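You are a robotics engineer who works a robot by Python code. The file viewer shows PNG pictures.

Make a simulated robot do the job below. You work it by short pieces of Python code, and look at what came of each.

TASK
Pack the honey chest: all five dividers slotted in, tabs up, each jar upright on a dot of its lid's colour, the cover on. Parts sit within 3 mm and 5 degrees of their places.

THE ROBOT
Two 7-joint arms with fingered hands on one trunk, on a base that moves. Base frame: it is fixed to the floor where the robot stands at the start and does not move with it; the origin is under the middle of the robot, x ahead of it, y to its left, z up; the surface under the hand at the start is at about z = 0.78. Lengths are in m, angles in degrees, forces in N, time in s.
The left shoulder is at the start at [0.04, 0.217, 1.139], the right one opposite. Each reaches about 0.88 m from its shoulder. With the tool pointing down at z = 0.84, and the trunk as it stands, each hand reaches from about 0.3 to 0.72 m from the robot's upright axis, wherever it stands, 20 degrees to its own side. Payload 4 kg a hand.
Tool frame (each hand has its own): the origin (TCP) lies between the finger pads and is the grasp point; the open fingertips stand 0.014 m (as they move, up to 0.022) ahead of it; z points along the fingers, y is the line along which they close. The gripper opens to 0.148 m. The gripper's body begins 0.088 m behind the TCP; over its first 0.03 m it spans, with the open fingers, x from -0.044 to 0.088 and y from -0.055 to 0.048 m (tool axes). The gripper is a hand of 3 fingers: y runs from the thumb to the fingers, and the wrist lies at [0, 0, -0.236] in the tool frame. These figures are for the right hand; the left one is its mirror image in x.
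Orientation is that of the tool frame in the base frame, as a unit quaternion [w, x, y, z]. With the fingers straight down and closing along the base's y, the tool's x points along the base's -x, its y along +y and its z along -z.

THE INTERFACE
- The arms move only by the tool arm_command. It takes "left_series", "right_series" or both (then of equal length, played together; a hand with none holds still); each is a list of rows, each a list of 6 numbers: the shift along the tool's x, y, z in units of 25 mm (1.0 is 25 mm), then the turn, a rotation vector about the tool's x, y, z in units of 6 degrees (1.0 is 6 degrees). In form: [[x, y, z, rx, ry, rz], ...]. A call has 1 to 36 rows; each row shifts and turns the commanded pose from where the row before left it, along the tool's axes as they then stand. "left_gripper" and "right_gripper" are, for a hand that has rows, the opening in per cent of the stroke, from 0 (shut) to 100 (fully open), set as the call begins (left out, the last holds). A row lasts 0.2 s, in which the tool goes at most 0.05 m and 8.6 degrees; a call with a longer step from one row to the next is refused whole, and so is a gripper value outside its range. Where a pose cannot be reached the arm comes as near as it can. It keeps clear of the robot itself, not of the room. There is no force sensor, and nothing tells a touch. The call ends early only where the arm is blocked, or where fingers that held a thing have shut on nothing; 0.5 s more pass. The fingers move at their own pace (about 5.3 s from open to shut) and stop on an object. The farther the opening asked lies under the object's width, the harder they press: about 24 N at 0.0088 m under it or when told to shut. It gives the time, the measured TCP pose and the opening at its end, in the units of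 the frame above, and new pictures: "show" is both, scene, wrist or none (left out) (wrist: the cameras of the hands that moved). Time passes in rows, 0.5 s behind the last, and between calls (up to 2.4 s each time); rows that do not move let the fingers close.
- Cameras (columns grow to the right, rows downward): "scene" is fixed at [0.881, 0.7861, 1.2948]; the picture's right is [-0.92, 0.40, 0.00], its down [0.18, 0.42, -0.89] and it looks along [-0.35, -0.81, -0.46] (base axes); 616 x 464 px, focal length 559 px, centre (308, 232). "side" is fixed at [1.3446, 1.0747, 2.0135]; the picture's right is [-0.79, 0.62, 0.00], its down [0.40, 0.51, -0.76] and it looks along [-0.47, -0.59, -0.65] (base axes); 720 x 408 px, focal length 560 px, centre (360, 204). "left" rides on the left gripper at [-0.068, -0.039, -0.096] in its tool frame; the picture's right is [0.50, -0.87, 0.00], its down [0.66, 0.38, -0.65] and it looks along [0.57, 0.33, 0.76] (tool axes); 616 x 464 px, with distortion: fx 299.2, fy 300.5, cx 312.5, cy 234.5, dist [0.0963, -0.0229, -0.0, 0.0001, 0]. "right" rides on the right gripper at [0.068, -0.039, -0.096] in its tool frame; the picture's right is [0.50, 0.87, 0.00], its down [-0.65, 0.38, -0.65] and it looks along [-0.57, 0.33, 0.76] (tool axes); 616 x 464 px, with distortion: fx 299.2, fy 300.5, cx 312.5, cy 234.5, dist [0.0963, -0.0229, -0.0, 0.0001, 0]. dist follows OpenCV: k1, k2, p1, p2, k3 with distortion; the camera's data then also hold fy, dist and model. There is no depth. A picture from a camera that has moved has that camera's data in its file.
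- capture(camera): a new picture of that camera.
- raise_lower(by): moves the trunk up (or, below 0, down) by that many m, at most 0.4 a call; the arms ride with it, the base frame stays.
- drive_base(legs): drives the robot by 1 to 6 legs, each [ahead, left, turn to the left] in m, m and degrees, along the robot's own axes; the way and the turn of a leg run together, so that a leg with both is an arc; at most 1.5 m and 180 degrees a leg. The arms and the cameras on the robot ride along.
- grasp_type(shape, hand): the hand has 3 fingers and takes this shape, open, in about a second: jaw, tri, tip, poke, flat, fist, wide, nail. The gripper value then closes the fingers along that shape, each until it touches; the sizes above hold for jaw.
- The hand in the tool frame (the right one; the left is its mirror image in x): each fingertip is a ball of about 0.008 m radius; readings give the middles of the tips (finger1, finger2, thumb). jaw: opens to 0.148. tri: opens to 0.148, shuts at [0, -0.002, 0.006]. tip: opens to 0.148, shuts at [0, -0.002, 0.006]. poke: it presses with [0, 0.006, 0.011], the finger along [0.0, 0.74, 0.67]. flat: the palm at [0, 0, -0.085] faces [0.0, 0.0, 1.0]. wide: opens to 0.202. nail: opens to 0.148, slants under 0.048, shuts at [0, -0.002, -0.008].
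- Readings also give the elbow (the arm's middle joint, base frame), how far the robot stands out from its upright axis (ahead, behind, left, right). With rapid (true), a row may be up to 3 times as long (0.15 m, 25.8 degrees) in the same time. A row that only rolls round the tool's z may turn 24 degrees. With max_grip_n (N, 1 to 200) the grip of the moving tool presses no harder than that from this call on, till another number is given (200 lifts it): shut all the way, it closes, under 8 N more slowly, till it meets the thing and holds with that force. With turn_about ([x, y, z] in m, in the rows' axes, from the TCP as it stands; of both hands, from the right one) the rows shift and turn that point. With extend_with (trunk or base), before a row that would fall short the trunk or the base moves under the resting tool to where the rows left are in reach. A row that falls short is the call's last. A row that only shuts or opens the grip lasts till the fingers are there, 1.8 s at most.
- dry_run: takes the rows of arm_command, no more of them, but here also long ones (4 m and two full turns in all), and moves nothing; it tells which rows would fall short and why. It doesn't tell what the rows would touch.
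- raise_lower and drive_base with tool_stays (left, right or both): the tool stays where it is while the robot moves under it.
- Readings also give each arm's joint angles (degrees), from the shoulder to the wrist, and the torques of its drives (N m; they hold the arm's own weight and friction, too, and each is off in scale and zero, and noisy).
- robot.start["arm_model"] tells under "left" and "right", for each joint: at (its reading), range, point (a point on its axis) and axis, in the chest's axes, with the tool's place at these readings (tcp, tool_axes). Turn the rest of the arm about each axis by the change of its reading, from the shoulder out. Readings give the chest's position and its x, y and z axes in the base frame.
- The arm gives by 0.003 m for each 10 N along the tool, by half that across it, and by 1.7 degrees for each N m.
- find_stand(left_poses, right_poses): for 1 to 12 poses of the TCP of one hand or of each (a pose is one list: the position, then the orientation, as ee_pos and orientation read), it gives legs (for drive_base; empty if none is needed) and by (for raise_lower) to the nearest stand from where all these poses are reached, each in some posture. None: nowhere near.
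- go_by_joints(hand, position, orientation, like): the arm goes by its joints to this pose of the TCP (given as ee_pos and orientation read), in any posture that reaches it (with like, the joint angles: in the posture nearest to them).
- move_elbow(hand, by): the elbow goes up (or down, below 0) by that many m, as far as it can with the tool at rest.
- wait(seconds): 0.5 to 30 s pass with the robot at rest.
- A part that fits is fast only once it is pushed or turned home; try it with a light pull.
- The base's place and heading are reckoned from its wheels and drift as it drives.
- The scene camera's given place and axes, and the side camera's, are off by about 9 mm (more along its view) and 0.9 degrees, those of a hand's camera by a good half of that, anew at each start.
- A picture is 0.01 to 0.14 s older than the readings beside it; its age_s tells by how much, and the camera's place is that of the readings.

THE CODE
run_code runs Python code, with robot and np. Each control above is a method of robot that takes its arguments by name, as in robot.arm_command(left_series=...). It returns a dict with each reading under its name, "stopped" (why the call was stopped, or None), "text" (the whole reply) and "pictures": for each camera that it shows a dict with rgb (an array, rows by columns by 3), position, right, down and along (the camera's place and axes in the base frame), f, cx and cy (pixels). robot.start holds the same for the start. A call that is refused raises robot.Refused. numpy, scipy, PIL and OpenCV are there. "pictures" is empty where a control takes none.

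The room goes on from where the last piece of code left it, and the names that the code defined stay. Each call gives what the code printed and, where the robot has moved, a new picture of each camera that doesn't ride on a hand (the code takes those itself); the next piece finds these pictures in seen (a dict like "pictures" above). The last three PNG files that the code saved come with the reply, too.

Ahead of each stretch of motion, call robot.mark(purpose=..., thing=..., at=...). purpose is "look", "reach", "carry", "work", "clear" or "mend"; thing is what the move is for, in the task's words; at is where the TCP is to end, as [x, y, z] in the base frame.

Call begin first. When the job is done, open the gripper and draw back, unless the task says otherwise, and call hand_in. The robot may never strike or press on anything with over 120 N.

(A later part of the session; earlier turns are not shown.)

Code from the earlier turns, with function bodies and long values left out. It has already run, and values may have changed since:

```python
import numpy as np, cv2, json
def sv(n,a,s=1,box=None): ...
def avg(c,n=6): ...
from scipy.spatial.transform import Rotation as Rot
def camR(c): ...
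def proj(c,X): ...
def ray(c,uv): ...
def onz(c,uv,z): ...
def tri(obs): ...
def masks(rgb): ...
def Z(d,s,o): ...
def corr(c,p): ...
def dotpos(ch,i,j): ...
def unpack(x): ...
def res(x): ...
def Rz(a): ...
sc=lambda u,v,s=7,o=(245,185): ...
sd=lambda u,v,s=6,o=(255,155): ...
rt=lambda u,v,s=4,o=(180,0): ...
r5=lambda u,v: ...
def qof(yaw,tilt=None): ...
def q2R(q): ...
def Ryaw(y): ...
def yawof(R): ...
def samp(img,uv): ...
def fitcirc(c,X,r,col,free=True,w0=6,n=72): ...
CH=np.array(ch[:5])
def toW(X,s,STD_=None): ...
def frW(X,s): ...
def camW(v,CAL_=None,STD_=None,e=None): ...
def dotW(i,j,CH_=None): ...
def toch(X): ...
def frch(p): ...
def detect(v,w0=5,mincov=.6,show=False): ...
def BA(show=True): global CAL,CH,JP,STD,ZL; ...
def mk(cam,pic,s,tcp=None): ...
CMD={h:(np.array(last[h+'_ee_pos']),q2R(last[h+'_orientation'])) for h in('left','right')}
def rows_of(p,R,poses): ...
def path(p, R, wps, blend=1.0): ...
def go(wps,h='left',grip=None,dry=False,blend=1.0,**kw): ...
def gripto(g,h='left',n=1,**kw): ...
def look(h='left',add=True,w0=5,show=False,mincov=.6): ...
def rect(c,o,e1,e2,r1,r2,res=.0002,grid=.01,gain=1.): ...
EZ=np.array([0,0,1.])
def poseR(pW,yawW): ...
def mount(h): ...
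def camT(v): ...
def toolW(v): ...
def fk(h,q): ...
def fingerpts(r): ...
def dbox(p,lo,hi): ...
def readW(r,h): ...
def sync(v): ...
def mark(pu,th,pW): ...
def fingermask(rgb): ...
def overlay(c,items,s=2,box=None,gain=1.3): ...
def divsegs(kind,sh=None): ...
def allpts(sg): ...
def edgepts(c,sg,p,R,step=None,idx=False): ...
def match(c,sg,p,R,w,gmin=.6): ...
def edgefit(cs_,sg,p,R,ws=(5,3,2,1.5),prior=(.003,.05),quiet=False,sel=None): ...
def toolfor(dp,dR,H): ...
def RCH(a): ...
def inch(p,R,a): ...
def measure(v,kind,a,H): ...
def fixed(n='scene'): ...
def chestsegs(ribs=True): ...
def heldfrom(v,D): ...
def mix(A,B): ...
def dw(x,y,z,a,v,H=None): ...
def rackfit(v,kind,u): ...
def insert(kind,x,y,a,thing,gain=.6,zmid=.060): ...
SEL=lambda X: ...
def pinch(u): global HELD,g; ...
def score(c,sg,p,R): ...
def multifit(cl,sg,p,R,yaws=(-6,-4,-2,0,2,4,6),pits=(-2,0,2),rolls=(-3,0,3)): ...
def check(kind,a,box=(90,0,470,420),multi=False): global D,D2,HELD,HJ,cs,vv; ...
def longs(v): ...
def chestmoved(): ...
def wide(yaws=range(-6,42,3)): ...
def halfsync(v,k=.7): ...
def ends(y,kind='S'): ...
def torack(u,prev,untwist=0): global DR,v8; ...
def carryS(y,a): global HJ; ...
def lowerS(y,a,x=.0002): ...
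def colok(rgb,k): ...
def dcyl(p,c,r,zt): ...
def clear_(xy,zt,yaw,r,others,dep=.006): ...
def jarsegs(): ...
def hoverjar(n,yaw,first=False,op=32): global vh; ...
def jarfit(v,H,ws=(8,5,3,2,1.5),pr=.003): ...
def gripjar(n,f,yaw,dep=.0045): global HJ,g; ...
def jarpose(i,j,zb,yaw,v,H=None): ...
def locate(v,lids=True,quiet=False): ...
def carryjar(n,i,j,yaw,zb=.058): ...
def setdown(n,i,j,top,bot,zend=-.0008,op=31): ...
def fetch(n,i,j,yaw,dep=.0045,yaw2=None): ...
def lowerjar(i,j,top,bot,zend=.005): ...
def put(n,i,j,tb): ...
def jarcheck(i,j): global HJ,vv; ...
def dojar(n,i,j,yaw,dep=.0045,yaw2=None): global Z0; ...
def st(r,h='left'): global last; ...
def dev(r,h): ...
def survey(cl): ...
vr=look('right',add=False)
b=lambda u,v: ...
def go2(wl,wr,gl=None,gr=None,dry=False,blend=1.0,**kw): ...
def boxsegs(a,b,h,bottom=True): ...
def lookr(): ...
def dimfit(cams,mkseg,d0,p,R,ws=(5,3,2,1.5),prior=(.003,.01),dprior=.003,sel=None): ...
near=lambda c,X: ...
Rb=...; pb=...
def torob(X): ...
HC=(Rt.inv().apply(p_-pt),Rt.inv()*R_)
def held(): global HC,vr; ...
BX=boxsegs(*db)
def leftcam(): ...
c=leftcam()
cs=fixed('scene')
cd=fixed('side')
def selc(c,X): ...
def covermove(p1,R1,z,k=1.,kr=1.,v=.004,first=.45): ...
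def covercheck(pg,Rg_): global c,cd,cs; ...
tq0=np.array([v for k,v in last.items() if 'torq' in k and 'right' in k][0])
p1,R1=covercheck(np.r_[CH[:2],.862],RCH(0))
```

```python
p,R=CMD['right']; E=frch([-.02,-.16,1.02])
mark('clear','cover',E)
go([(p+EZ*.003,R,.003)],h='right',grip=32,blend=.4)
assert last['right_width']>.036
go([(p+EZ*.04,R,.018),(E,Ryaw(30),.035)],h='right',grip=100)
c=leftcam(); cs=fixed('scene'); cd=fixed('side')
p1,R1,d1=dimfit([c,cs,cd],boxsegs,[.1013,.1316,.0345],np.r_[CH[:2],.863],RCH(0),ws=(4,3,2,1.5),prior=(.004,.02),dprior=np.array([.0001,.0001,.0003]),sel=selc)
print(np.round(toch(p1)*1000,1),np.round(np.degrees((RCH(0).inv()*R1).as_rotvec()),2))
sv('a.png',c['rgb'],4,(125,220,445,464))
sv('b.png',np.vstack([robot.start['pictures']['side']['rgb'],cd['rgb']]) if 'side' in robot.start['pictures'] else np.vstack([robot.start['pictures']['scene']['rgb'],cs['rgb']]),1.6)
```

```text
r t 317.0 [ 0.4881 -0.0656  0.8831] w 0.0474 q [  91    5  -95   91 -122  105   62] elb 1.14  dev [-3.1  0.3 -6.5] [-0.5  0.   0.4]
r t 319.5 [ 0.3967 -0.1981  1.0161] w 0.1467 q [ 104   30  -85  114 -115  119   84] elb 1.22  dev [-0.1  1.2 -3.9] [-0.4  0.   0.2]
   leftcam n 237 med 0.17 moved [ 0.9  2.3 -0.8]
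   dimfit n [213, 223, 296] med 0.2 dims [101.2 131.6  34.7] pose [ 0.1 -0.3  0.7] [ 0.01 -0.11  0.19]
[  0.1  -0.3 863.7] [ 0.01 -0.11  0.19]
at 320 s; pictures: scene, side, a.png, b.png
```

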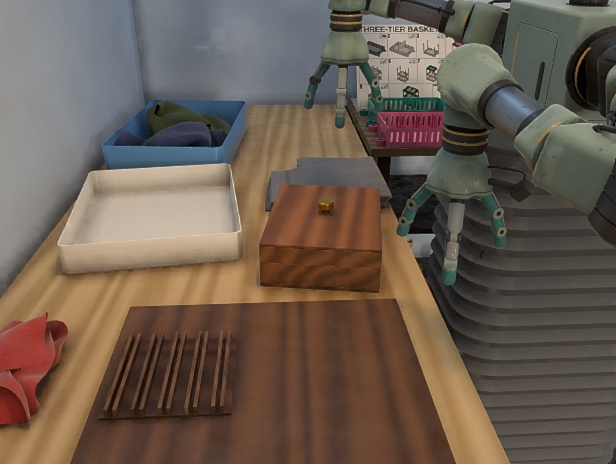

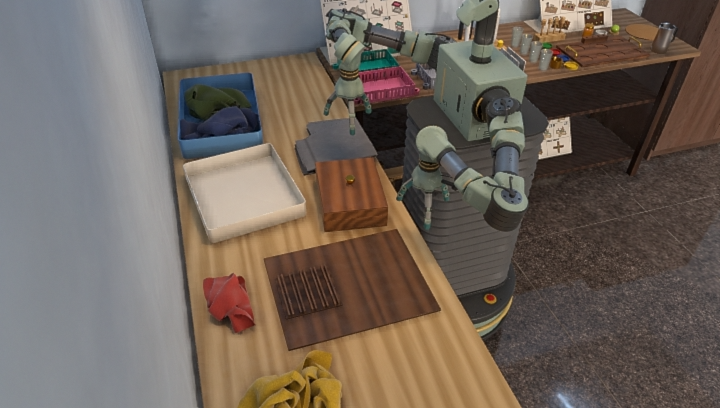

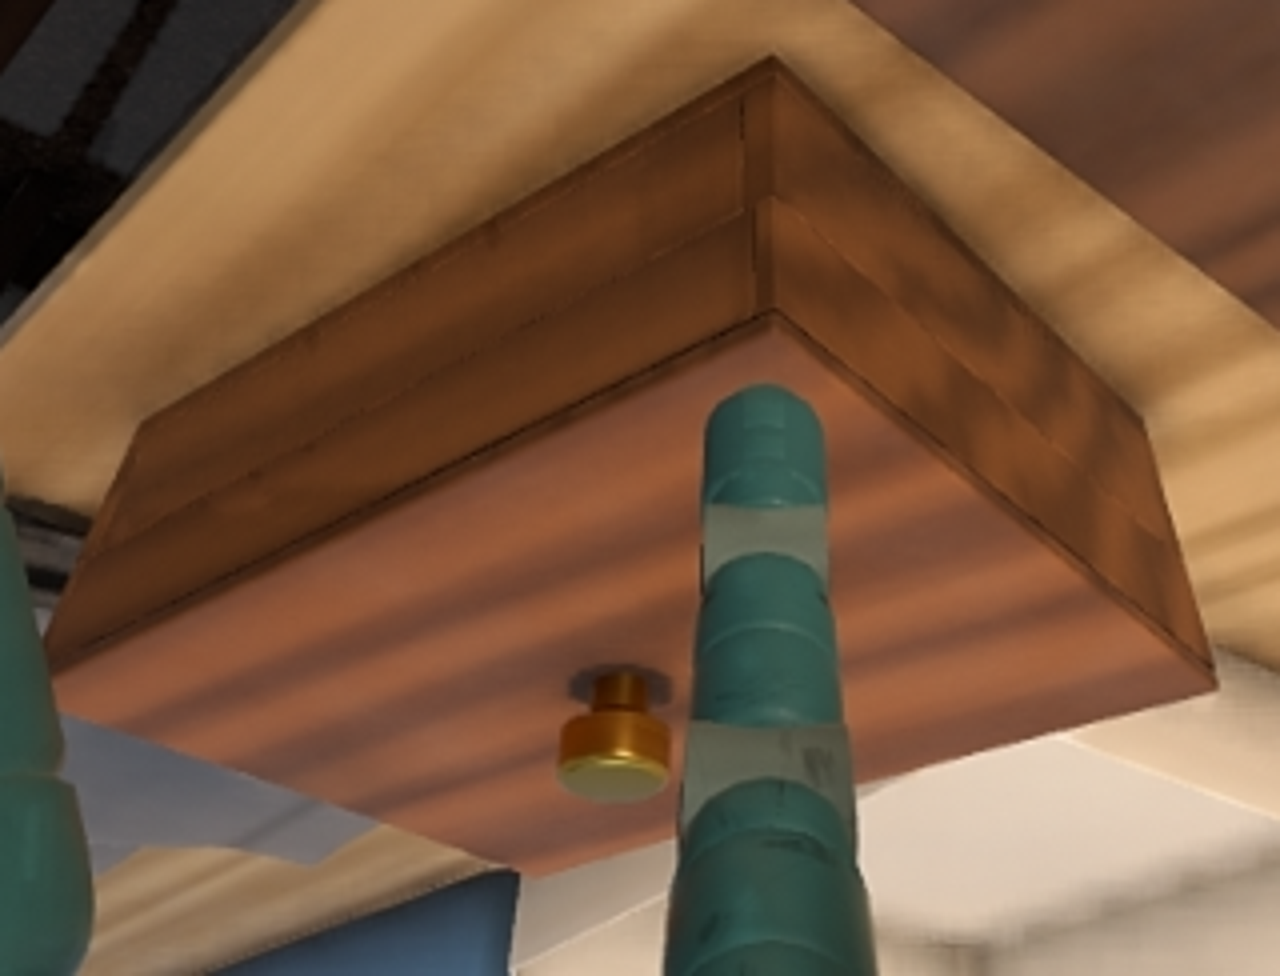

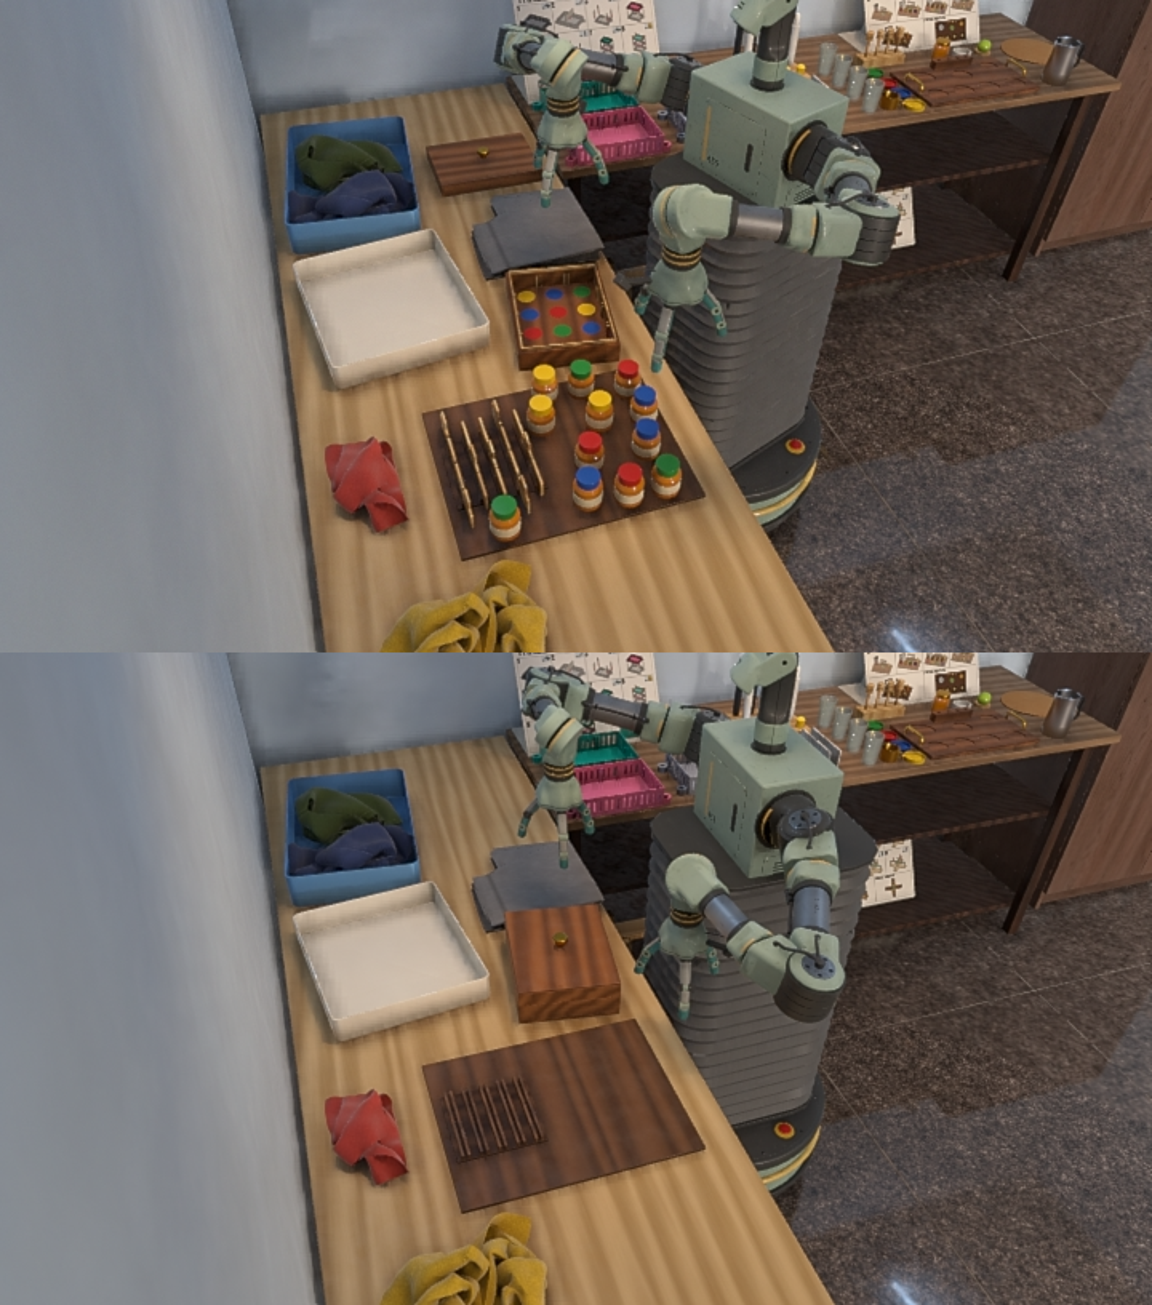

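```python
E=frch([-.15,.30,1.01]); mark('clear','honey chest',E)
go([(E,Ryaw(120),.03)])
```

```text
l t 321.5 [0.4988 0.2699 1.0085] w 0.147 q [  96   73  -74  122 -128  136   50] elb 1.16  dev [ 0.5  2.1 -1.5] [-0.  -0.3 -0. ]
at 322 s; pictures: scene, side
```

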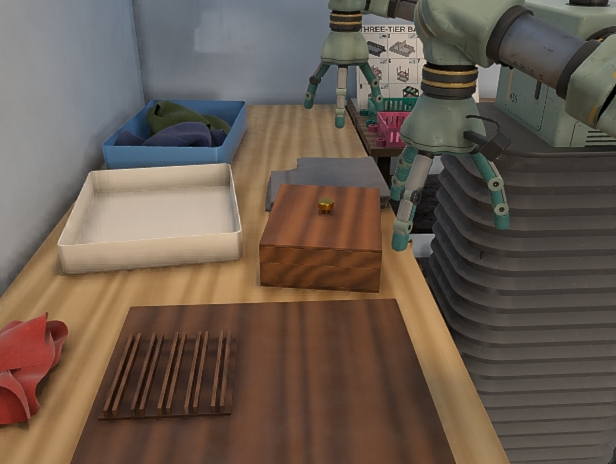

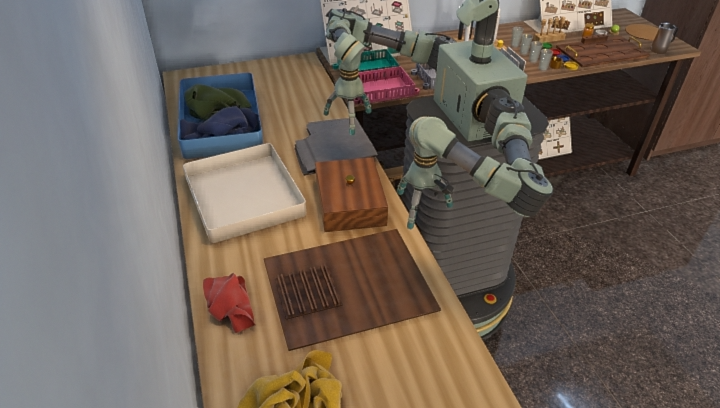

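Request:
hand_in()

```text
Handed in.
```

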